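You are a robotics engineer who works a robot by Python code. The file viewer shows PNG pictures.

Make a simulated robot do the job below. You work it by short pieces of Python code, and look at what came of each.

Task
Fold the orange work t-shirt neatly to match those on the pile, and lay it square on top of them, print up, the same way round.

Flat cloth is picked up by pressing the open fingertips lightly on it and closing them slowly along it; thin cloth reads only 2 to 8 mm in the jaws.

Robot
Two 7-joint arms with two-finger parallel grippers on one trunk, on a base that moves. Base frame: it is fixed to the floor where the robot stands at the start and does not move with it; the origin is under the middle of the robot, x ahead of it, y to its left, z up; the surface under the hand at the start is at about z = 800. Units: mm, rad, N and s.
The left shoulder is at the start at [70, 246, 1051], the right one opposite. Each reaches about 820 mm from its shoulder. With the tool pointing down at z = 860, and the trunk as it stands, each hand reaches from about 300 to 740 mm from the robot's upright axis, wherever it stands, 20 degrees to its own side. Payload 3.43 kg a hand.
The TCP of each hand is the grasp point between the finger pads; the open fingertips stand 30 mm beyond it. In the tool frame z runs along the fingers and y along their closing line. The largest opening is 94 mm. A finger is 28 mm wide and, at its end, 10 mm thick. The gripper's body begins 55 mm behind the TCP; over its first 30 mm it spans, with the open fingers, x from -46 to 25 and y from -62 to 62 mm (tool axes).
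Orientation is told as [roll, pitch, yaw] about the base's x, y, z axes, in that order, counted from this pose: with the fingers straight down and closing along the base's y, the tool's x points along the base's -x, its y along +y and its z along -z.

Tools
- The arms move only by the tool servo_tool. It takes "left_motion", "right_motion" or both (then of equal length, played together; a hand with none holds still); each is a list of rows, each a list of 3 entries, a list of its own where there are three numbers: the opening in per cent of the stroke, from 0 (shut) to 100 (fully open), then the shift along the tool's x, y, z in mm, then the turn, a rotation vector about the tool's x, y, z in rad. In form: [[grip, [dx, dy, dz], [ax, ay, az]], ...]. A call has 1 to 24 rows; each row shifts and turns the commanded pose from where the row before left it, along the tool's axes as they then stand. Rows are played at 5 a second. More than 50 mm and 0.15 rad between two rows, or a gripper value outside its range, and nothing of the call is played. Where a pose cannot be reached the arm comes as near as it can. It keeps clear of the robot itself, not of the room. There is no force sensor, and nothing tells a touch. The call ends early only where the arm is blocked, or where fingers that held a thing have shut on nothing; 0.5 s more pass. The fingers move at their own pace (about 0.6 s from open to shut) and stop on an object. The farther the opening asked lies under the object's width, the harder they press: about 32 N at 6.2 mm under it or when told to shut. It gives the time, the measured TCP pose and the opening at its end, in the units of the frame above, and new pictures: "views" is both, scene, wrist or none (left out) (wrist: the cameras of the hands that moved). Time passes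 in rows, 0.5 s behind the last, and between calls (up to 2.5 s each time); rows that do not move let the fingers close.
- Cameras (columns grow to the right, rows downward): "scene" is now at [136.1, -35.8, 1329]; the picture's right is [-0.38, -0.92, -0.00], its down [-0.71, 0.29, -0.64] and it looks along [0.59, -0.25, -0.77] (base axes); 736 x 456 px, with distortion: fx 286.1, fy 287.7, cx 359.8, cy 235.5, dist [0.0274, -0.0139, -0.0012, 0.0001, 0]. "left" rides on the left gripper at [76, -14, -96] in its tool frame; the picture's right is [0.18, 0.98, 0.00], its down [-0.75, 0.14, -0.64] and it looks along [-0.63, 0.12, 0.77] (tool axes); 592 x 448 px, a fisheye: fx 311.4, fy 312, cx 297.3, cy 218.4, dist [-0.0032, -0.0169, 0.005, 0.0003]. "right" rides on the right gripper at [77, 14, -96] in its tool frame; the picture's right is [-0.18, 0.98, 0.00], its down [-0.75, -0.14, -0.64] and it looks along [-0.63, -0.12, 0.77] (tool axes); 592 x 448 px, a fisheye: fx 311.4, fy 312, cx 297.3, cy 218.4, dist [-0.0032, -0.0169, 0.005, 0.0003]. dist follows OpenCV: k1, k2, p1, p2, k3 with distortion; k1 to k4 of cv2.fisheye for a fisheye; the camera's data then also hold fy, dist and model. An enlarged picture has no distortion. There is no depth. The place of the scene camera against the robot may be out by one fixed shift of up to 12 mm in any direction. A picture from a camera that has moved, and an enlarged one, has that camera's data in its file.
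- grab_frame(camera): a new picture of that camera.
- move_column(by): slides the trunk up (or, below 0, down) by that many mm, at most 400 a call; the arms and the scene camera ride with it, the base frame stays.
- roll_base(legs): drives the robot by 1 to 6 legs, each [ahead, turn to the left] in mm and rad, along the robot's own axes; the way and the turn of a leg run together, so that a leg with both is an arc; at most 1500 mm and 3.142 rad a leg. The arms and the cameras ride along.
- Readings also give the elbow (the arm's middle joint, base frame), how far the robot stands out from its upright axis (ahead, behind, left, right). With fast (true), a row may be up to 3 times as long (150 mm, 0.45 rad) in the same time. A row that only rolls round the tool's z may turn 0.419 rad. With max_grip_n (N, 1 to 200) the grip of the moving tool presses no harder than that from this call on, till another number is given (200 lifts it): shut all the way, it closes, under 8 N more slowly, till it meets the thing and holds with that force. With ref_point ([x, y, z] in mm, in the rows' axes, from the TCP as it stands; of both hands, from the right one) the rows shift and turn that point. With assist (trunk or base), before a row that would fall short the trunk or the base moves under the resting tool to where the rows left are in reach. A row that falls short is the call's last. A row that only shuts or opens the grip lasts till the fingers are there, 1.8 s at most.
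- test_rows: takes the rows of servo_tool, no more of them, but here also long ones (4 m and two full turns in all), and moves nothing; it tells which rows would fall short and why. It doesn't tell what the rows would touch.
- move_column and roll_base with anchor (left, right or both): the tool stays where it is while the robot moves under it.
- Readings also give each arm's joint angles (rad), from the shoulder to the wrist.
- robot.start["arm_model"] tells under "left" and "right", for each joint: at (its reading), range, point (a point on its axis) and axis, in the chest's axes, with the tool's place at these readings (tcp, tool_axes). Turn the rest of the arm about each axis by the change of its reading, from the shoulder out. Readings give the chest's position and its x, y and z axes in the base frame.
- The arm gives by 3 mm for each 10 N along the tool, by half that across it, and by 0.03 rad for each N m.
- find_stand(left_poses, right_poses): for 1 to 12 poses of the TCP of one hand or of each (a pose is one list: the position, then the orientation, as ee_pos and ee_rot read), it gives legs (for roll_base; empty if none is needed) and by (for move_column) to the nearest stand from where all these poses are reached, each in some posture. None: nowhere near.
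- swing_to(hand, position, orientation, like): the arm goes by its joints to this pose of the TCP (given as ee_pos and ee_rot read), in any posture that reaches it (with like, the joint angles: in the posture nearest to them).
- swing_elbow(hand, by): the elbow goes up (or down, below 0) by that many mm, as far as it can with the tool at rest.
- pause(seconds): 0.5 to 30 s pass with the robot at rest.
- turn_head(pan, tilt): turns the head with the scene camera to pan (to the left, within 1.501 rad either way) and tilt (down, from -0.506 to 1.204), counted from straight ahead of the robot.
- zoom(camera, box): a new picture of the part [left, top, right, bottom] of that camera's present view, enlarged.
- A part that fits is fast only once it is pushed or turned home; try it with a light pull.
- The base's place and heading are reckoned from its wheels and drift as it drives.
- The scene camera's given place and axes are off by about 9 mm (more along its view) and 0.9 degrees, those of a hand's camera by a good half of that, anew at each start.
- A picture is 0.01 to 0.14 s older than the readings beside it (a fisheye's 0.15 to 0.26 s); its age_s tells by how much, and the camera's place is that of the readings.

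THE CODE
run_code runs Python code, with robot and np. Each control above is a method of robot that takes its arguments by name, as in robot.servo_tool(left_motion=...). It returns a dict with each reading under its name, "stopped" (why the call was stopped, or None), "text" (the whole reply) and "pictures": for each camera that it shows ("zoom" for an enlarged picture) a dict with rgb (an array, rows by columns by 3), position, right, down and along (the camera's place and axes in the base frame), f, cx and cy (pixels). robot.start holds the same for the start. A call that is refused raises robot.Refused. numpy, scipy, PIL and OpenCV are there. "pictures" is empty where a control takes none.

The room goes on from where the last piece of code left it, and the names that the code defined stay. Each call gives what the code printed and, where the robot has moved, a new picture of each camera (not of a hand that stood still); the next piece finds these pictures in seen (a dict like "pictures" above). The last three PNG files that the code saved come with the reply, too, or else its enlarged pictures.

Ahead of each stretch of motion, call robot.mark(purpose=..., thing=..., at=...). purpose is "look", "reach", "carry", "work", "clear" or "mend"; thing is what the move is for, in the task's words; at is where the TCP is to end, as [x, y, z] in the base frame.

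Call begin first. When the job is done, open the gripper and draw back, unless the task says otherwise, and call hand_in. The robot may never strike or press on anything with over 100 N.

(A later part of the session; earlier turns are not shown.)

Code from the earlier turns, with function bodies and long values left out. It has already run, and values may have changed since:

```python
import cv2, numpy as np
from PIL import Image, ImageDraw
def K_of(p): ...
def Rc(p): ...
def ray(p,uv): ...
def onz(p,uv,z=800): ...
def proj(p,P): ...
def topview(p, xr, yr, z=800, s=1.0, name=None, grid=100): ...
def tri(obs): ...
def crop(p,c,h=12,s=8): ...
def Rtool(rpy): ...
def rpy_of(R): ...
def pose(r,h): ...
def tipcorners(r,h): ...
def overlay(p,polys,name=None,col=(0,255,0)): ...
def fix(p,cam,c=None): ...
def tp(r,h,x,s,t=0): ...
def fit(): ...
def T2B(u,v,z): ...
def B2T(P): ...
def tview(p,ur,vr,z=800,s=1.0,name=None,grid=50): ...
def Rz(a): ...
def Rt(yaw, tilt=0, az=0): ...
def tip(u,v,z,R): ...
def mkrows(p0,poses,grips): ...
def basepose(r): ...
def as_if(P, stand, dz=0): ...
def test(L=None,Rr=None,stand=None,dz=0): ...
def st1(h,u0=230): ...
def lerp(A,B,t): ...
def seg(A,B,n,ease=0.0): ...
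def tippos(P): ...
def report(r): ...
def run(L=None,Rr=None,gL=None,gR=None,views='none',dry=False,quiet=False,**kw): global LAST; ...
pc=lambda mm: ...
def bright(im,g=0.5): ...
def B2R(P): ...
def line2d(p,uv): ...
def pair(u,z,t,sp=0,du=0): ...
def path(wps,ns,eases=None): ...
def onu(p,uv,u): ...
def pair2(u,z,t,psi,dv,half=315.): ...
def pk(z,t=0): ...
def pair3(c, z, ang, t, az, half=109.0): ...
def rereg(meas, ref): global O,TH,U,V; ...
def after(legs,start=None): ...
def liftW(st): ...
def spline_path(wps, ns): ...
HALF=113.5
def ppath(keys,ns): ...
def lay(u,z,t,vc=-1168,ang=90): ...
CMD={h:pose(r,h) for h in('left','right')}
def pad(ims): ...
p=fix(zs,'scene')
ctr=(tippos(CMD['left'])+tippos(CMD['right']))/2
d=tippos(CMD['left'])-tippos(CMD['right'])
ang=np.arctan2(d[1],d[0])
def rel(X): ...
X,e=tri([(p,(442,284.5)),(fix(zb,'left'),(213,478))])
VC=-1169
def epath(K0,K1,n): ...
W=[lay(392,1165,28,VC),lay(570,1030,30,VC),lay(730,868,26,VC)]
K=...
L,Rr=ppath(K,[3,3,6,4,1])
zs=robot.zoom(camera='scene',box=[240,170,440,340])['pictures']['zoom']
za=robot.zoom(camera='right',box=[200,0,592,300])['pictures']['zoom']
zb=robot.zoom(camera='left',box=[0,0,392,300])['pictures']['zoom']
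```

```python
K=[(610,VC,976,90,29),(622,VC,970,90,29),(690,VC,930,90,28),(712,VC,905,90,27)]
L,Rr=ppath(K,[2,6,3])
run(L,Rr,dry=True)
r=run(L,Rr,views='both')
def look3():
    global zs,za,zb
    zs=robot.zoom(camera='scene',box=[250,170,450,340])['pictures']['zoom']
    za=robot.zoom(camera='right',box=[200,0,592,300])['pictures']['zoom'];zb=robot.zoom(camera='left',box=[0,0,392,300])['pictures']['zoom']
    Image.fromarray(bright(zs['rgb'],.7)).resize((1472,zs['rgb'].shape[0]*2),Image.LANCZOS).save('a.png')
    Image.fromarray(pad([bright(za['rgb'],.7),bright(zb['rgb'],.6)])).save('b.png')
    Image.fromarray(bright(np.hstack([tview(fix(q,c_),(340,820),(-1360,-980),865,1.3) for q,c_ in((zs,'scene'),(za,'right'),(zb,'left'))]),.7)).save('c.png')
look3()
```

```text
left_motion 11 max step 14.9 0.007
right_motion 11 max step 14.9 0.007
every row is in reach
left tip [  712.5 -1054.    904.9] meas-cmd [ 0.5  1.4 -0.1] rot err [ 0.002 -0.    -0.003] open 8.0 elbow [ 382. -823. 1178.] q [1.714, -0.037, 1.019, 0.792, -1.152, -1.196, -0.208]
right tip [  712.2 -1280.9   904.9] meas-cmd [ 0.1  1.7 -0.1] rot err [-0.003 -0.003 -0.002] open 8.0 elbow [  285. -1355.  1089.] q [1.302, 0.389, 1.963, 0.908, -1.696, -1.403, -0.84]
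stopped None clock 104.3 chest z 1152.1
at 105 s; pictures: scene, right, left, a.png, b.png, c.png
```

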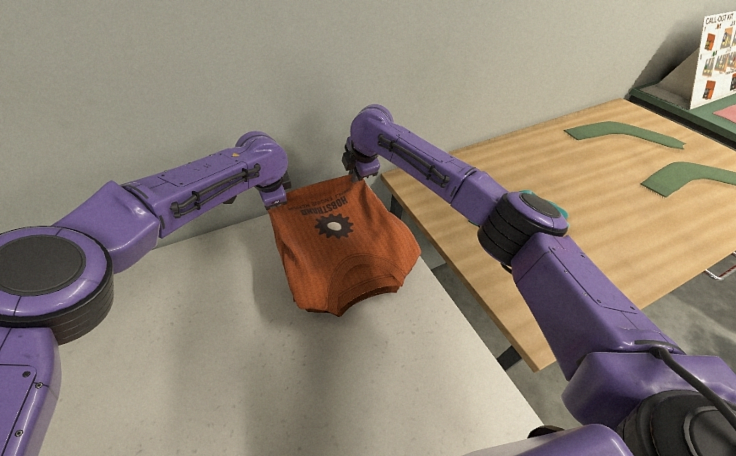

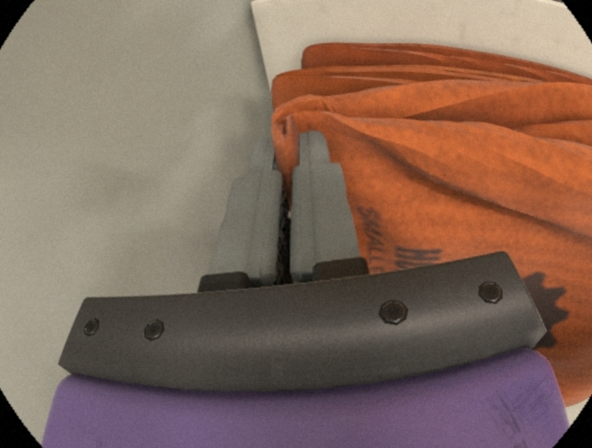

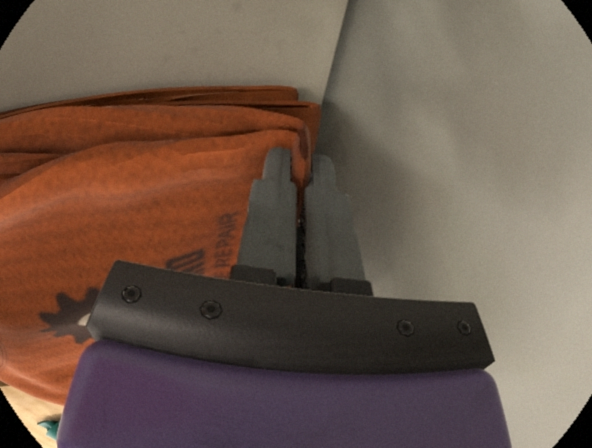

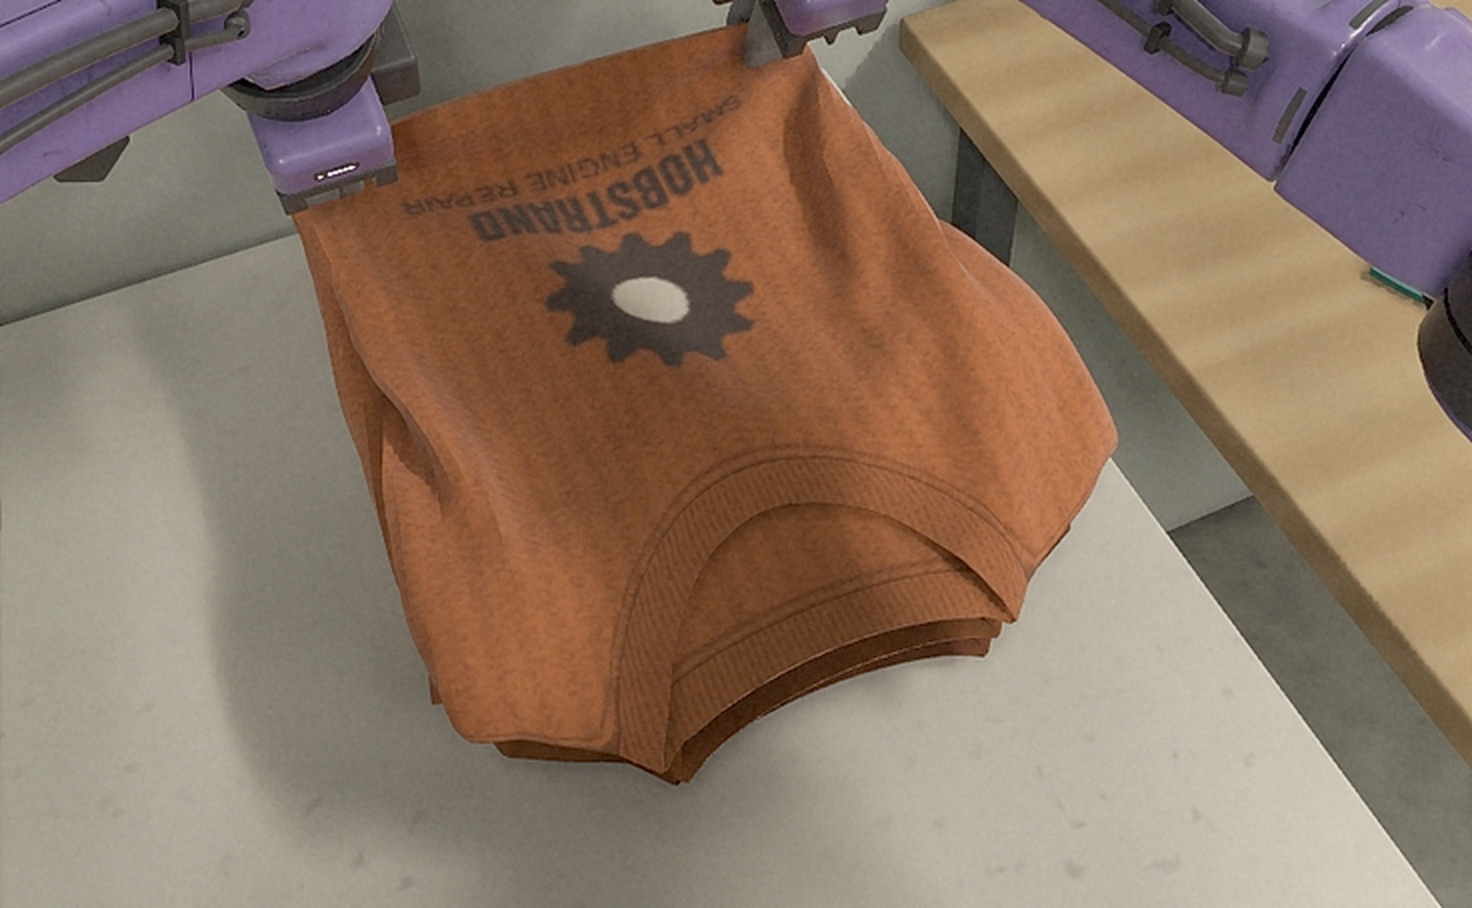

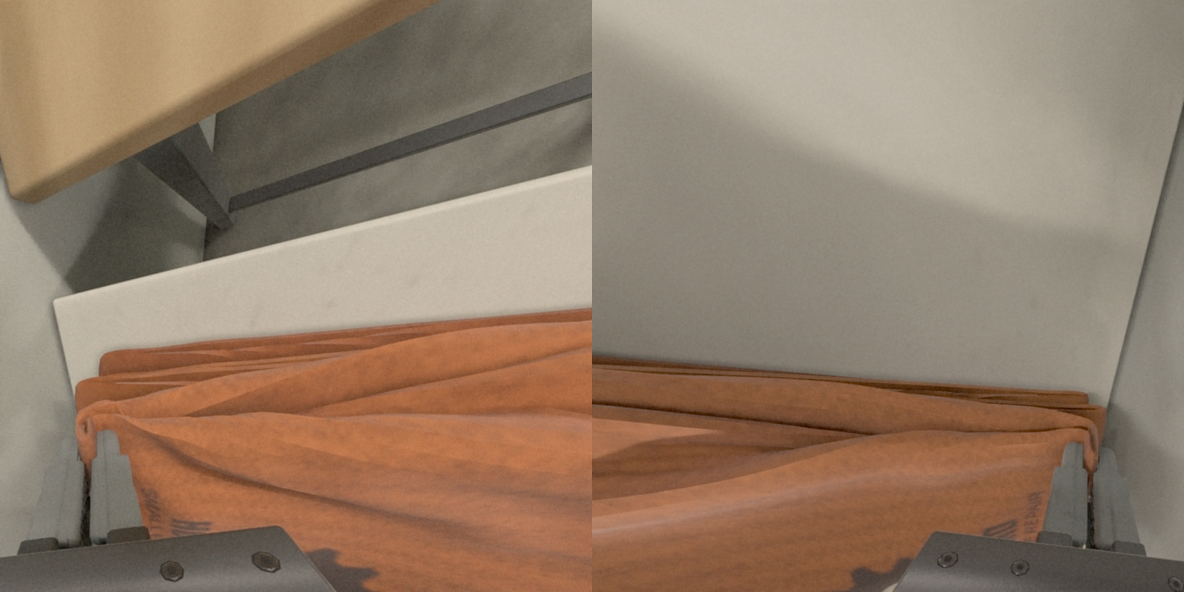

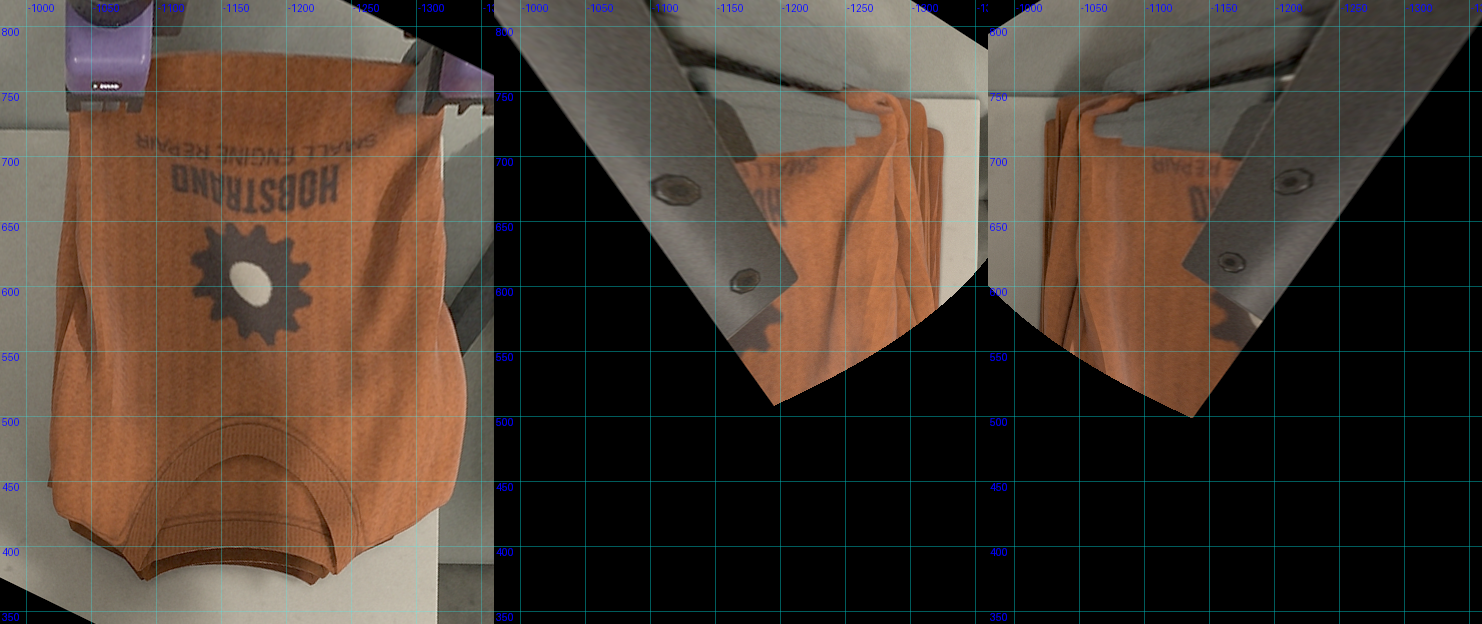

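```python
K=[(712,VC,905,90,27),(726,VC,890,90,27),(733,VC,876,90,27)]
L,Rr=ppath(K,[3,3])
run(L,Rr,dry=True)
r=run(L,Rr)
robot.mark(purpose='clear',thing='folded orange t-shirt',at=lay(735,960,35,VC)[0][0].tolist())
r=run(L[-1:]*2,Rr[-1:]*2,[pc(20),pc(30)],[pc(20),pc(30)],views='both')
zs=robot.zoom(camera='scene',box=[250,170,450,340])['pictures']['zoom']
za=robot.zoom(camera='right',box=[200,30,440,230])['pictures']['zoom'];zb=robot.zoom(camera='left',box=[150,50,390,250])['pictures']['zoom']
Image.fromarray(bright(zs['rgb'],.7)).resize((1472,zs['rgb'].shape[0]*2),Image.LANCZOS).save('a.png')
Image.fromarray(pad([bright(za['rgb'],.7),bright(zb['rgb'],.6)])).save('b.png')
```

```text
left_motion 6 max step 7.5 0.0
right_motion 6 max step 7.5 0.0
every row is in reach
left tip [  732.9 -1053.6   877.2] meas-cmd [-0.2  1.9  1.2] rot err [-0.    -0.002 -0.003] open 8.0 elbow [ 373. -852. 1140.] q [1.583, -0.143, 1.028, 0.51, -1.131, -1.169, -0.365]
right tip [  734.  -1281.1   877.3] meas-cmd [0.9 1.5 1.3] rot err [-0.001 -0.005 -0.002] open 8.2 elbow [  300. -1317.  1091.] q [1.319, 0.248, 1.943, 0.63, -1.705, -1.276, -1.0]
stopped None clock 106.7 chest z 1152.2
left tip [  733.9 -1053.    877.8] meas-cmd [0.7 2.5 1.8] rot err [-0.001 -0.005 -0.001] open 29.8 elbow [ 374. -852. 1141.] q [1.585, -0.141, 1.026, 0.513, -1.134, -1.166, -0.361]
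right tip [  734.5 -1280.7   878.4] meas-cmd [1.3 1.8 2.3] rot err [-0.002 -0.009 -0.002] open 29.0 elbow [  300. -1318.  1091.] q [1.319, 0.251, 1.943, 0.635, -1.707, -1.274, -0.998]
stopped None clock 107.5 chest z 1152.2
at 108 s; pictures: scene, right, left, a.png, b.png
```

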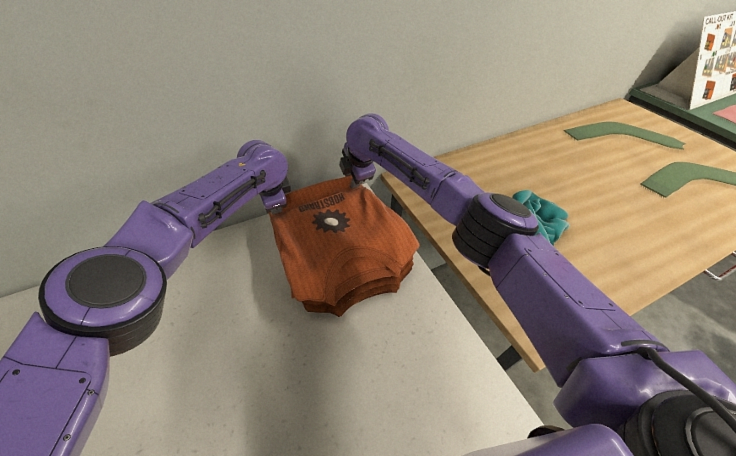

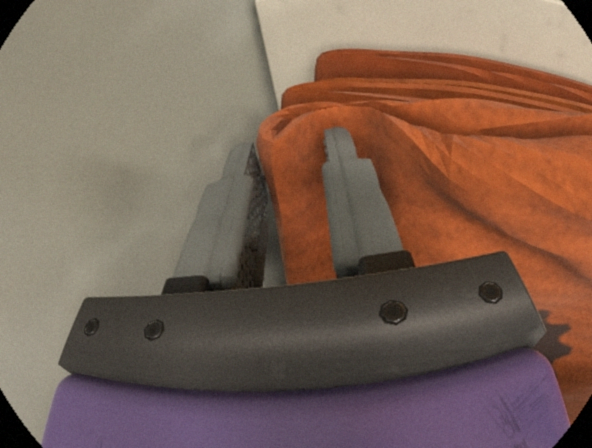

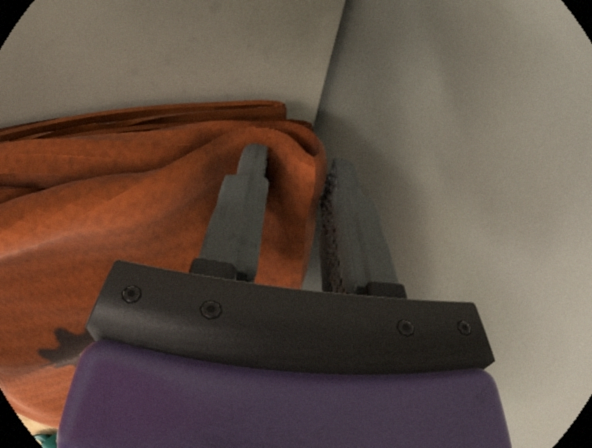

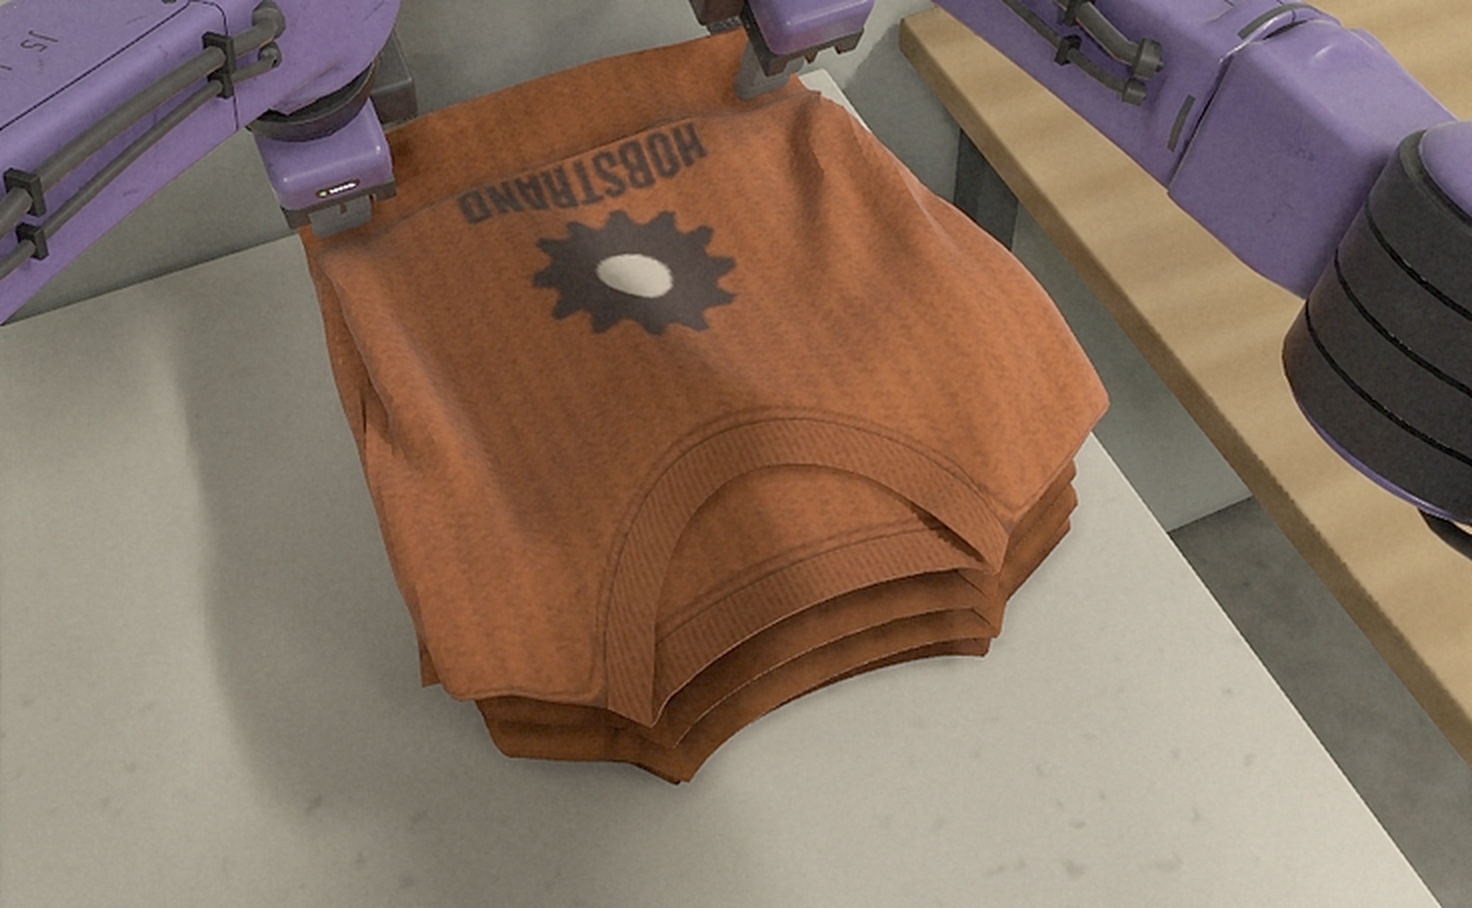

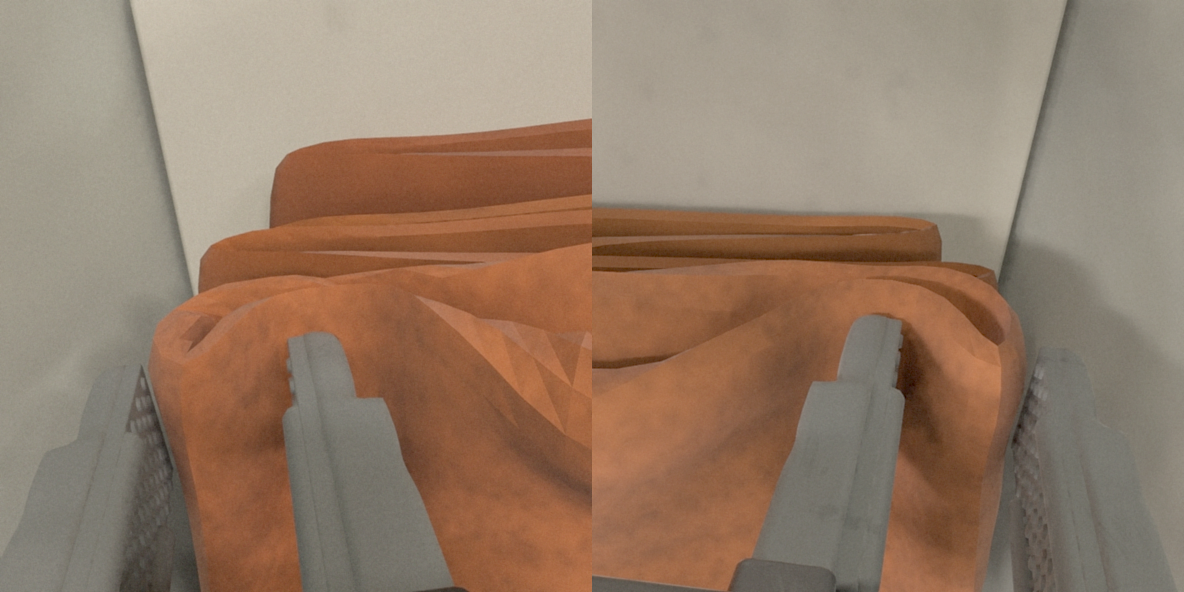

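```python
def two(u,z,tl,half): return pair3((u,VC),z,90,tl,0,half)
W=[two(735,886,27,HALF),two(736,915,27,HALF),two(715,960,25,135),two(640,1010,18,185)]
L,Rr=spline_path(W,[2,3,3,5])
g=[pc(30),pc(35)]+[pc(42)]*3+[pc(55)]*3+[pc(70),pc(85),100,100,100]
run(L,Rr,g,g,dry=True)
r=run(L,Rr,g,g,views='both')
zs=robot.zoom(camera='scene',box=[250,160,450,330])['pictures']['zoom']
Image.fromarray(bright(zs['rgb'],.7)).resize((1472,zs['rgb'].shape[0]*2),Image.LANCZOS).save('a.png')
P=r['pictures']
Image.fromarray(bright(np.hstack([tview(fix(q,c_),(340,820),(-1360,-980),875,1.3) for q,c_ in((zs,'scene'),(P['right'],'right'),(P['left'],'left'))]),.7)).save('c.png')
```

```text
left_motion 13 max step 23.0 0.024
right_motion 13 max step 22.9 0.024
every row is in reach
left tip [ 640.9 -982.6 1009.9] meas-cmd [ 1.   1.3 -0. ] rot err [0.003 0.002 0.006] open 94.0 elbow [ 372. -718. 1261.] q [2.014, 0.321, 1.112, 1.311, -0.932, -1.48, -0.068]
right tip [  641.  -1353.1  1010.5] meas-cmd [1.1 1.  0.6] rot err [ 0.     0.002 -0.003] open 93.6 elbow [  255. -1413.  1129.] q [1.426, 0.616, 2.056, 1.115, -1.335, -1.909, -0.691]
stopped None clock 111.5 chest z 1151.8
at 111 s; pictures: scene, right, left, a.png, c.png
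```

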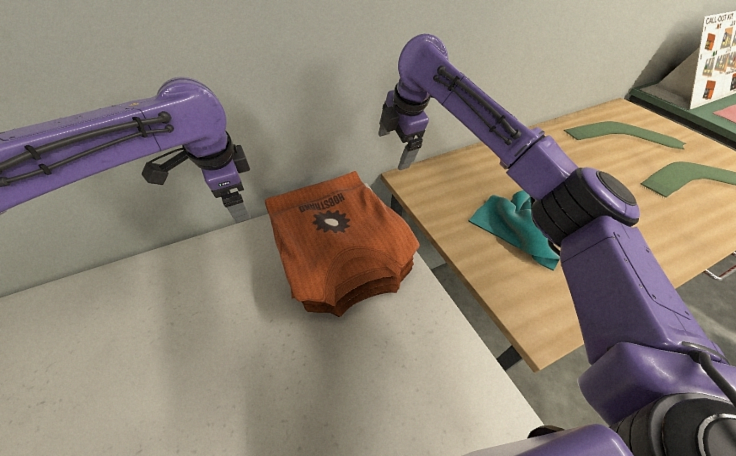

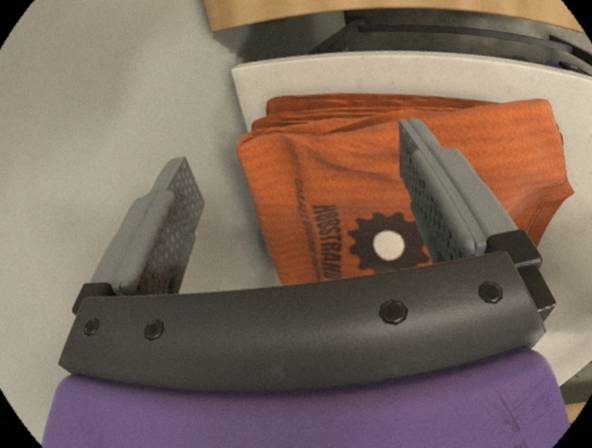

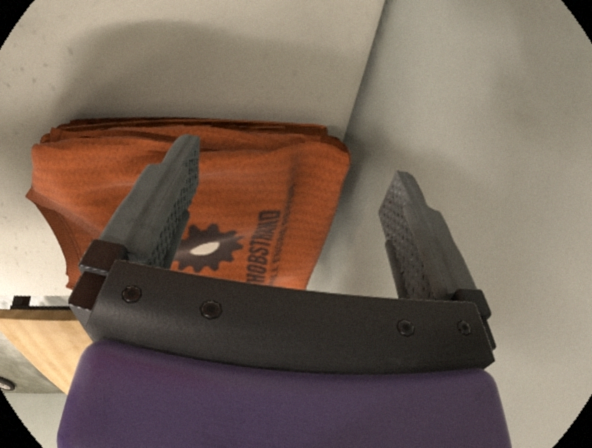

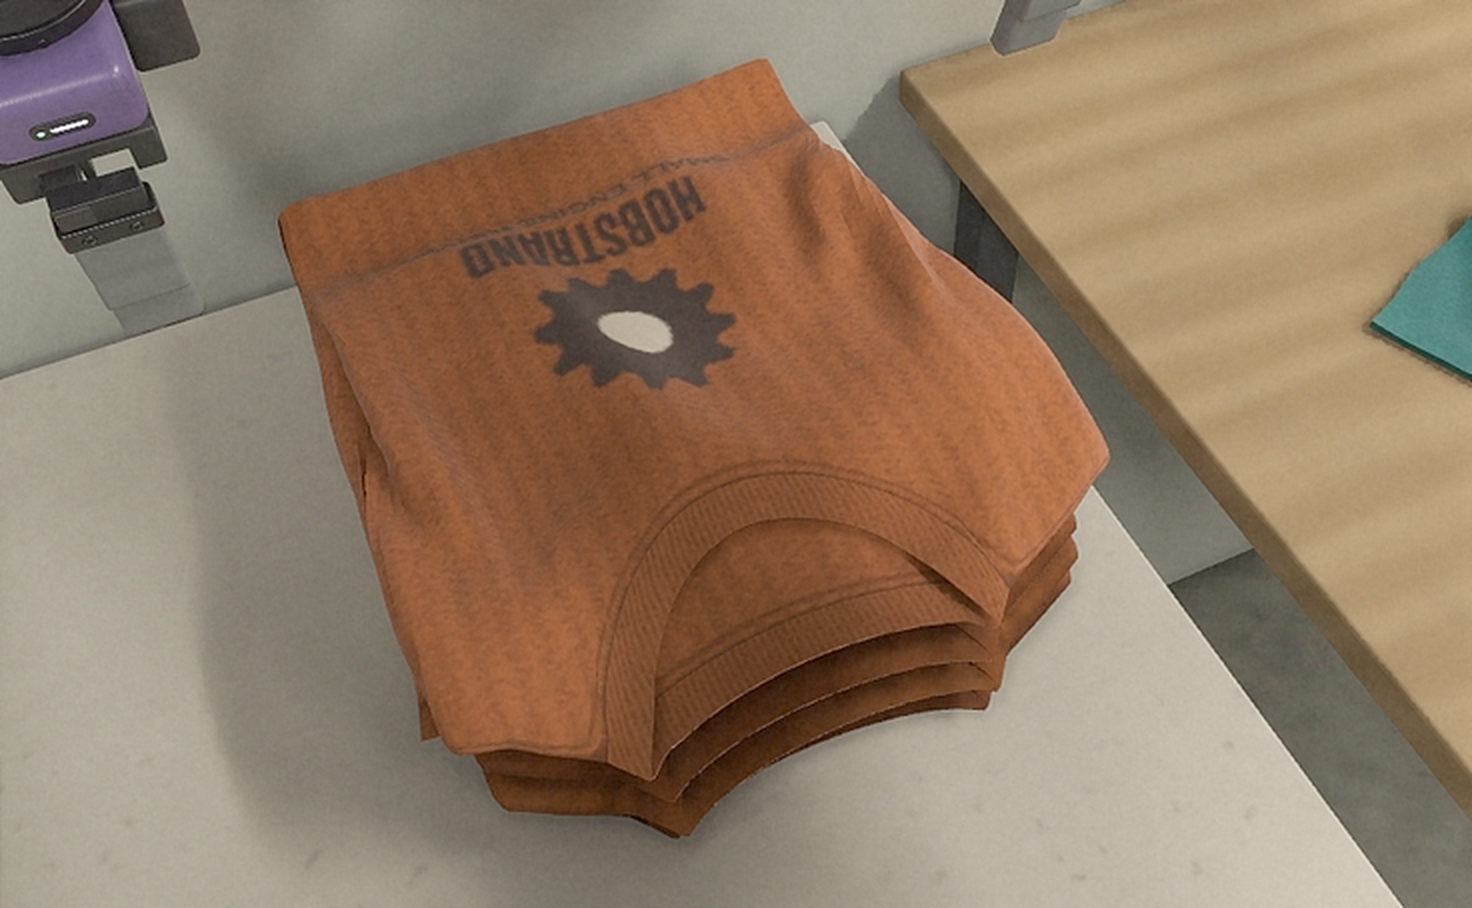

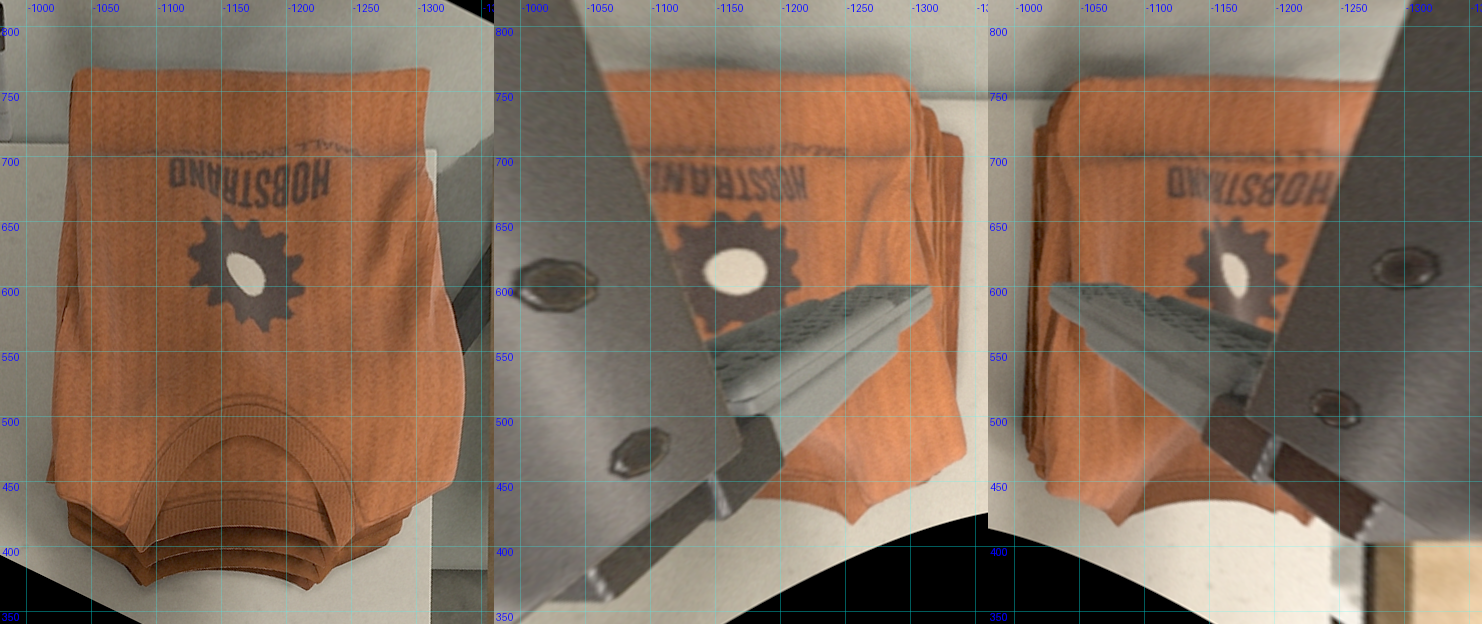

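```python
za=robot.zoom(camera='right',box=[420,70,592,260])['pictures']['zoom'];zb=robot.zoom(camera='left',box=[10,90,190,290])['pictures']['zoom']
zc=robot.zoom(camera='right',box=[225,70,425,230])['pictures']['zoom'];zd=robot.zoom(camera='left',box=[180,90,380,250])['pictures']['zoom']
Image.fromarray(pad([bright(za['rgb'],.7),bright(zb['rgb'],.6)])).save('a.png')
Image.fromarray(pad([bright(zc['rgb'],.7),bright(zd['rgb'],.6)])).save('b.png')
ps=fix(zs,'scene'); pr=fix(P['right'],'right'); pl=fix(P['left'],'left')
for n,obs in [('gear',[(ps,(318,165.5)),(pr,(388.5,245)),(pl,(205,248))]),('R shoulder',[(ps,(555,229)),(pr,(549,100))]),('R collar',[(ps,(501,312)),(pr,(574,193))]),('L collar',[(ps,(327,389)),(pl,(27,195))]),('L shoulder',[(ps,(225,375)),(pl,(33,146))]),('far R',[(ps,(383,30)),(pr,(239,146))]),('far L',[(ps,(140,106)),(pl,(349,153))])]:
    X,e=tri(obs); print(n,B2T(X).round(),np.round(e,1))
```

```text
gear [  610. -1168.   876.] [1.1 1.5 0.5]
R shoulder [  459. -1337.   855.] [0.7 0.7]
R collar [  404. -1246.   860.] [1.9 1.9]
L collar [  405. -1092.   855.] [0.2 0.2]
L shoulder [  442. -1025.   874.] [1.6 1.6]
far R [  747. -1301.   891.] [0.7 0.7]
far L [  747. -1037.   889.] [0.5 0.5]
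at 111 s; pictures: a.png, b.png
```

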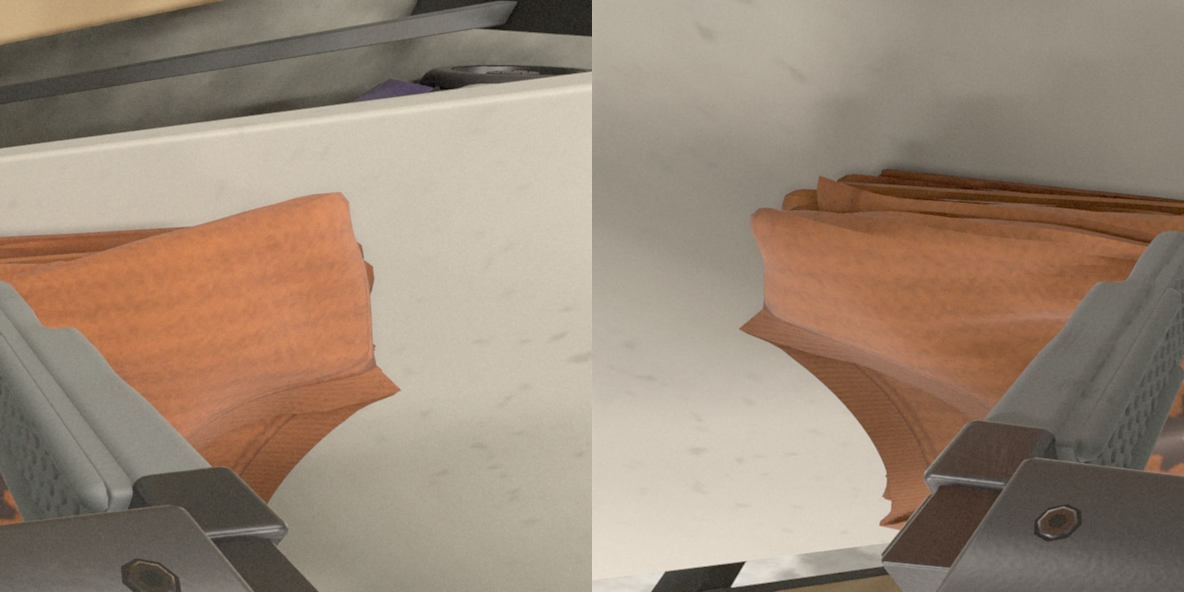

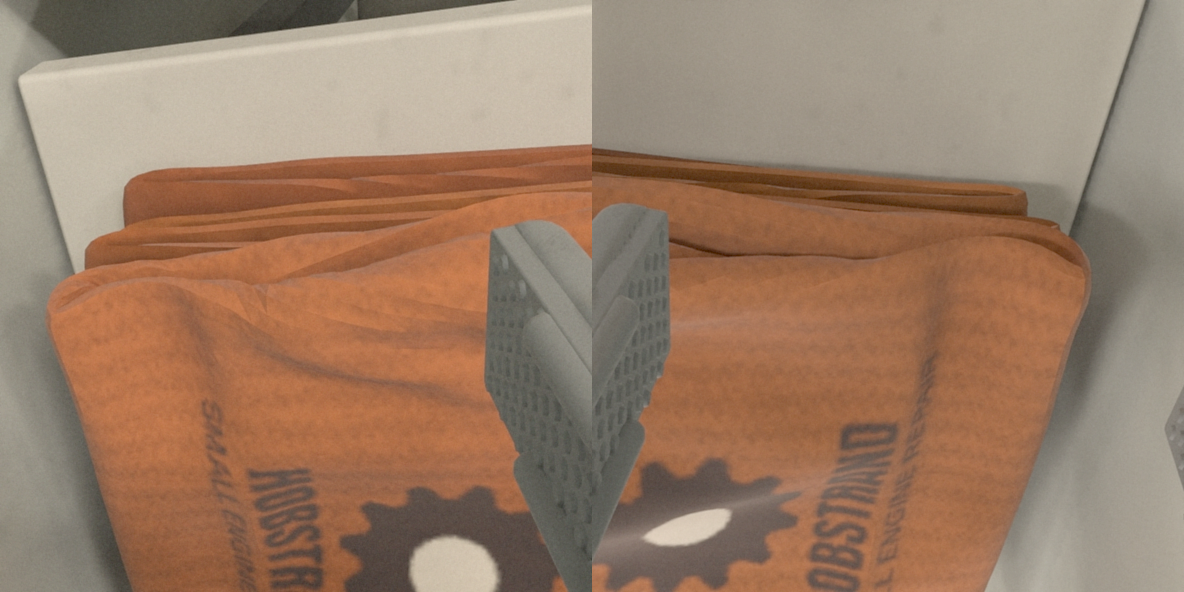

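```python
def side(vl,vr,zl,zr,tl=0,ul=500,ur=510): return tip(ul,vl,zl,Rt(-90,tl)),tip(ur,vr,zr,Rt(90,tl))
W=[side(-982,-1366,915,912,5,520,528),side(-986,-1366,856,851),side(-997,-1352,853,848),side(-1019,-1325,853,848)]
L,Rr=spline_path(W,[6,4,2,6])
g=list(np.linspace(100,pc(60),6))+[pc(60)]*12
run(L,Rr,g,g,dry=True)
t=robot.test_rows(left_motion=mkrows(CMD['left'],L,g),right_motion=mkrows(CMD['right'],Rr,g))
if 'every row' in t['text']:
    robot.mark(purpose='work',thing='folded orange t-shirt: pat its sides in flush with the pile',at=Rr[-1][0].tolist())
    r=run(L,Rr,g,g,views='both'); P=r['pictures']
    zs=robot.zoom(camera='scene',box=[250,160,450,330])['pictures']['zoom']
    Image.fromarray(bright(zs['rgb'],.7)).resize((1472,zs['rgb'].shape[0]*2),Image.LANCZOS).save('a.png')
    Image.fromarray(pad([bright(P['right']['rgb'],.7),bright(P['left']['rgb'],.6)])).save('b.png')
```

```text
left_motion 18 max step 31.1 0.038
right_motion 18 max step 30.0 0.038
every row is in reach
left tip [  501.  -1016.3   854.1] meas-cmd [1.  2.5 1.1] rot err [ 0.007 -0.001 -0.001] open 60.2 elbow [ 388. -732. 1211.] q [1.831, 0.276, 1.03, 1.546, -0.908, -1.335, 0.091]
right tip [  510.2 -1326.5   848.5] meas-cmd [ 0.2 -1.4  0.5] rot err [-0.004  0.001  0.005] open 59.8 elbow [  200. -1454.  1075.] q [1.164, 0.831, 1.901, 1.504, -1.225, -1.918, -0.48]
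stopped None clock 115.5 chest z 1151.9
at 116 s; pictures: scene, right, left, a.png, b.png
```

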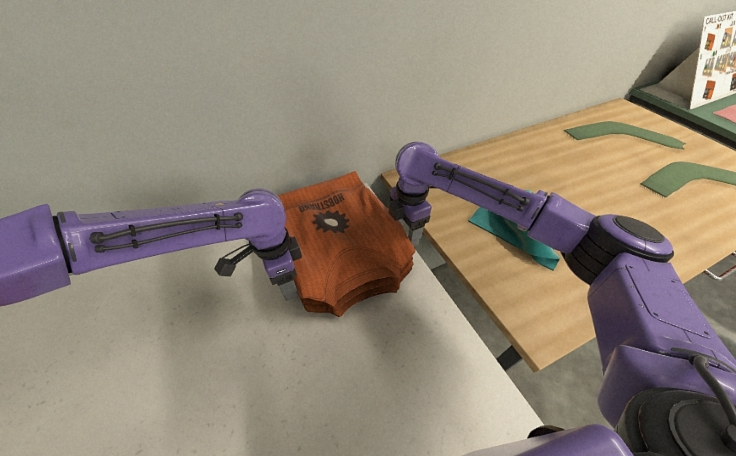

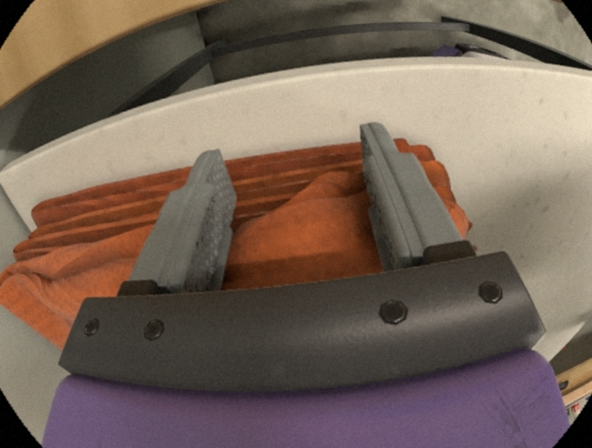

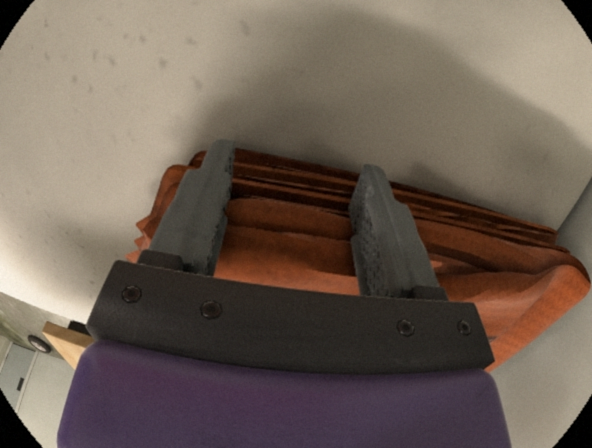

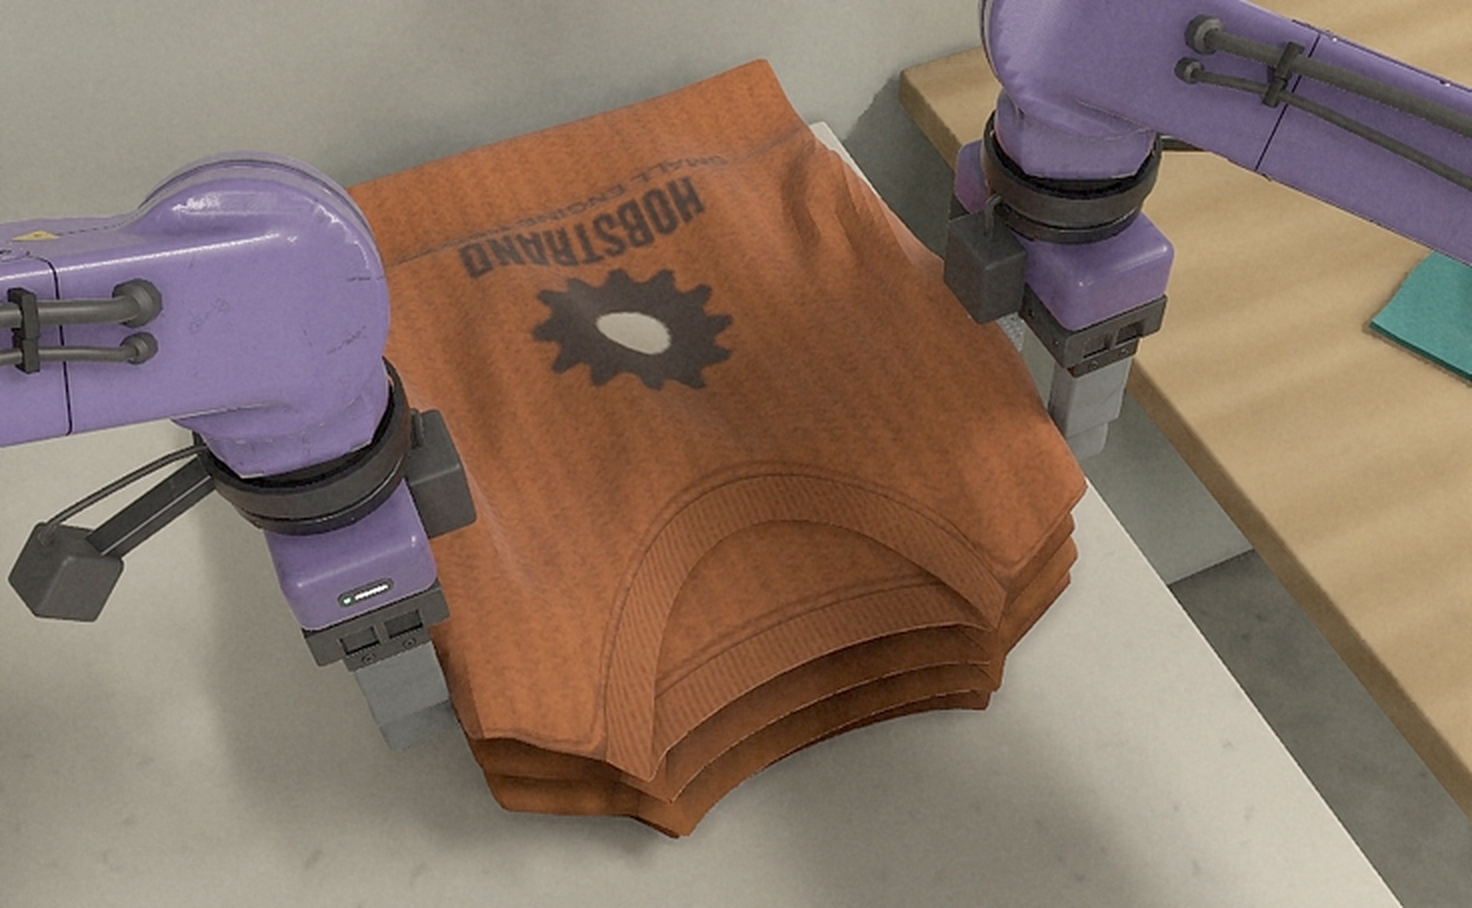

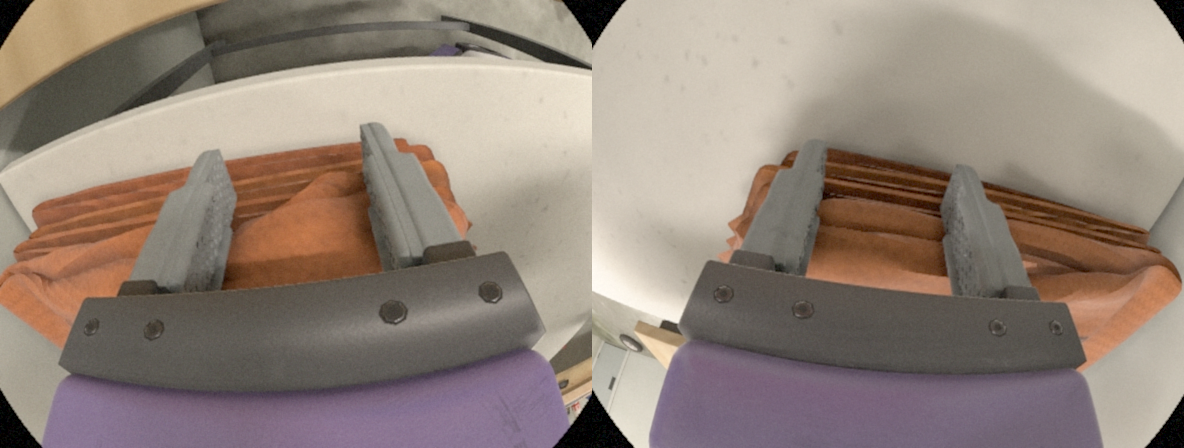

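```python
W=[side(-1005,-1340,857,852),side(-982,-1362,900,897,2,510,518),two(600,1010,12,195)]
L,Rr=spline_path(W,[3,3,6])
g=[pc(60)]*6+list(np.linspace(pc(66),100,6))
run(L,Rr,g,g,dry=True)
robot.mark(purpose='clear',thing='folded orange t-shirt',at=Rr[-1][0].tolist())
r=run(L,Rr,g,g,views='both'); P=r['pictures']
zs=robot.zoom(camera='scene',box=[250,160,450,330])['pictures']['zoom']
Image.fromarray(bright(zs['rgb'],.7)).resize((1472,zs['rgb'].shape[0]*2),Image.LANCZOS).save('a.png')
Image.fromarray(bright(np.hstack([tview(fix(q,c_),(340,820),(-1360,-980),872,1.3) for q,c_ in((zs,'scene'),(P['right'],'right'),(P['left'],'left'))]),.7)).save('c.png')
```

```text
left_motion 12 max step 28.6 0.029
right_motion 12 max step 28.4 0.029
every row is in reach
left tip [ 600.8 -972.4 1009.6] meas-cmd [ 0.9  1.7 -0.3] rot err [-0.001  0.004  0.002] open 94.0 elbow [ 366. -698. 1268.] q [2.049, 0.387, 1.117, 1.426, -0.82, -1.548, -0.028]
right tip [  601.6 -1362.7  1010.4] meas-cmd [1.6 1.2 0.5] rot err [0.002 0.001 0.004] open 94.0 elbow [  241. -1430.  1131.] q [1.431, 0.695, 2.037, 1.206, -1.175, -2.066, -0.59]
stopped None clock 119.3 chest z 1151.6
at 119 s; pictures: scene, right, left, a.png, c.png
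```

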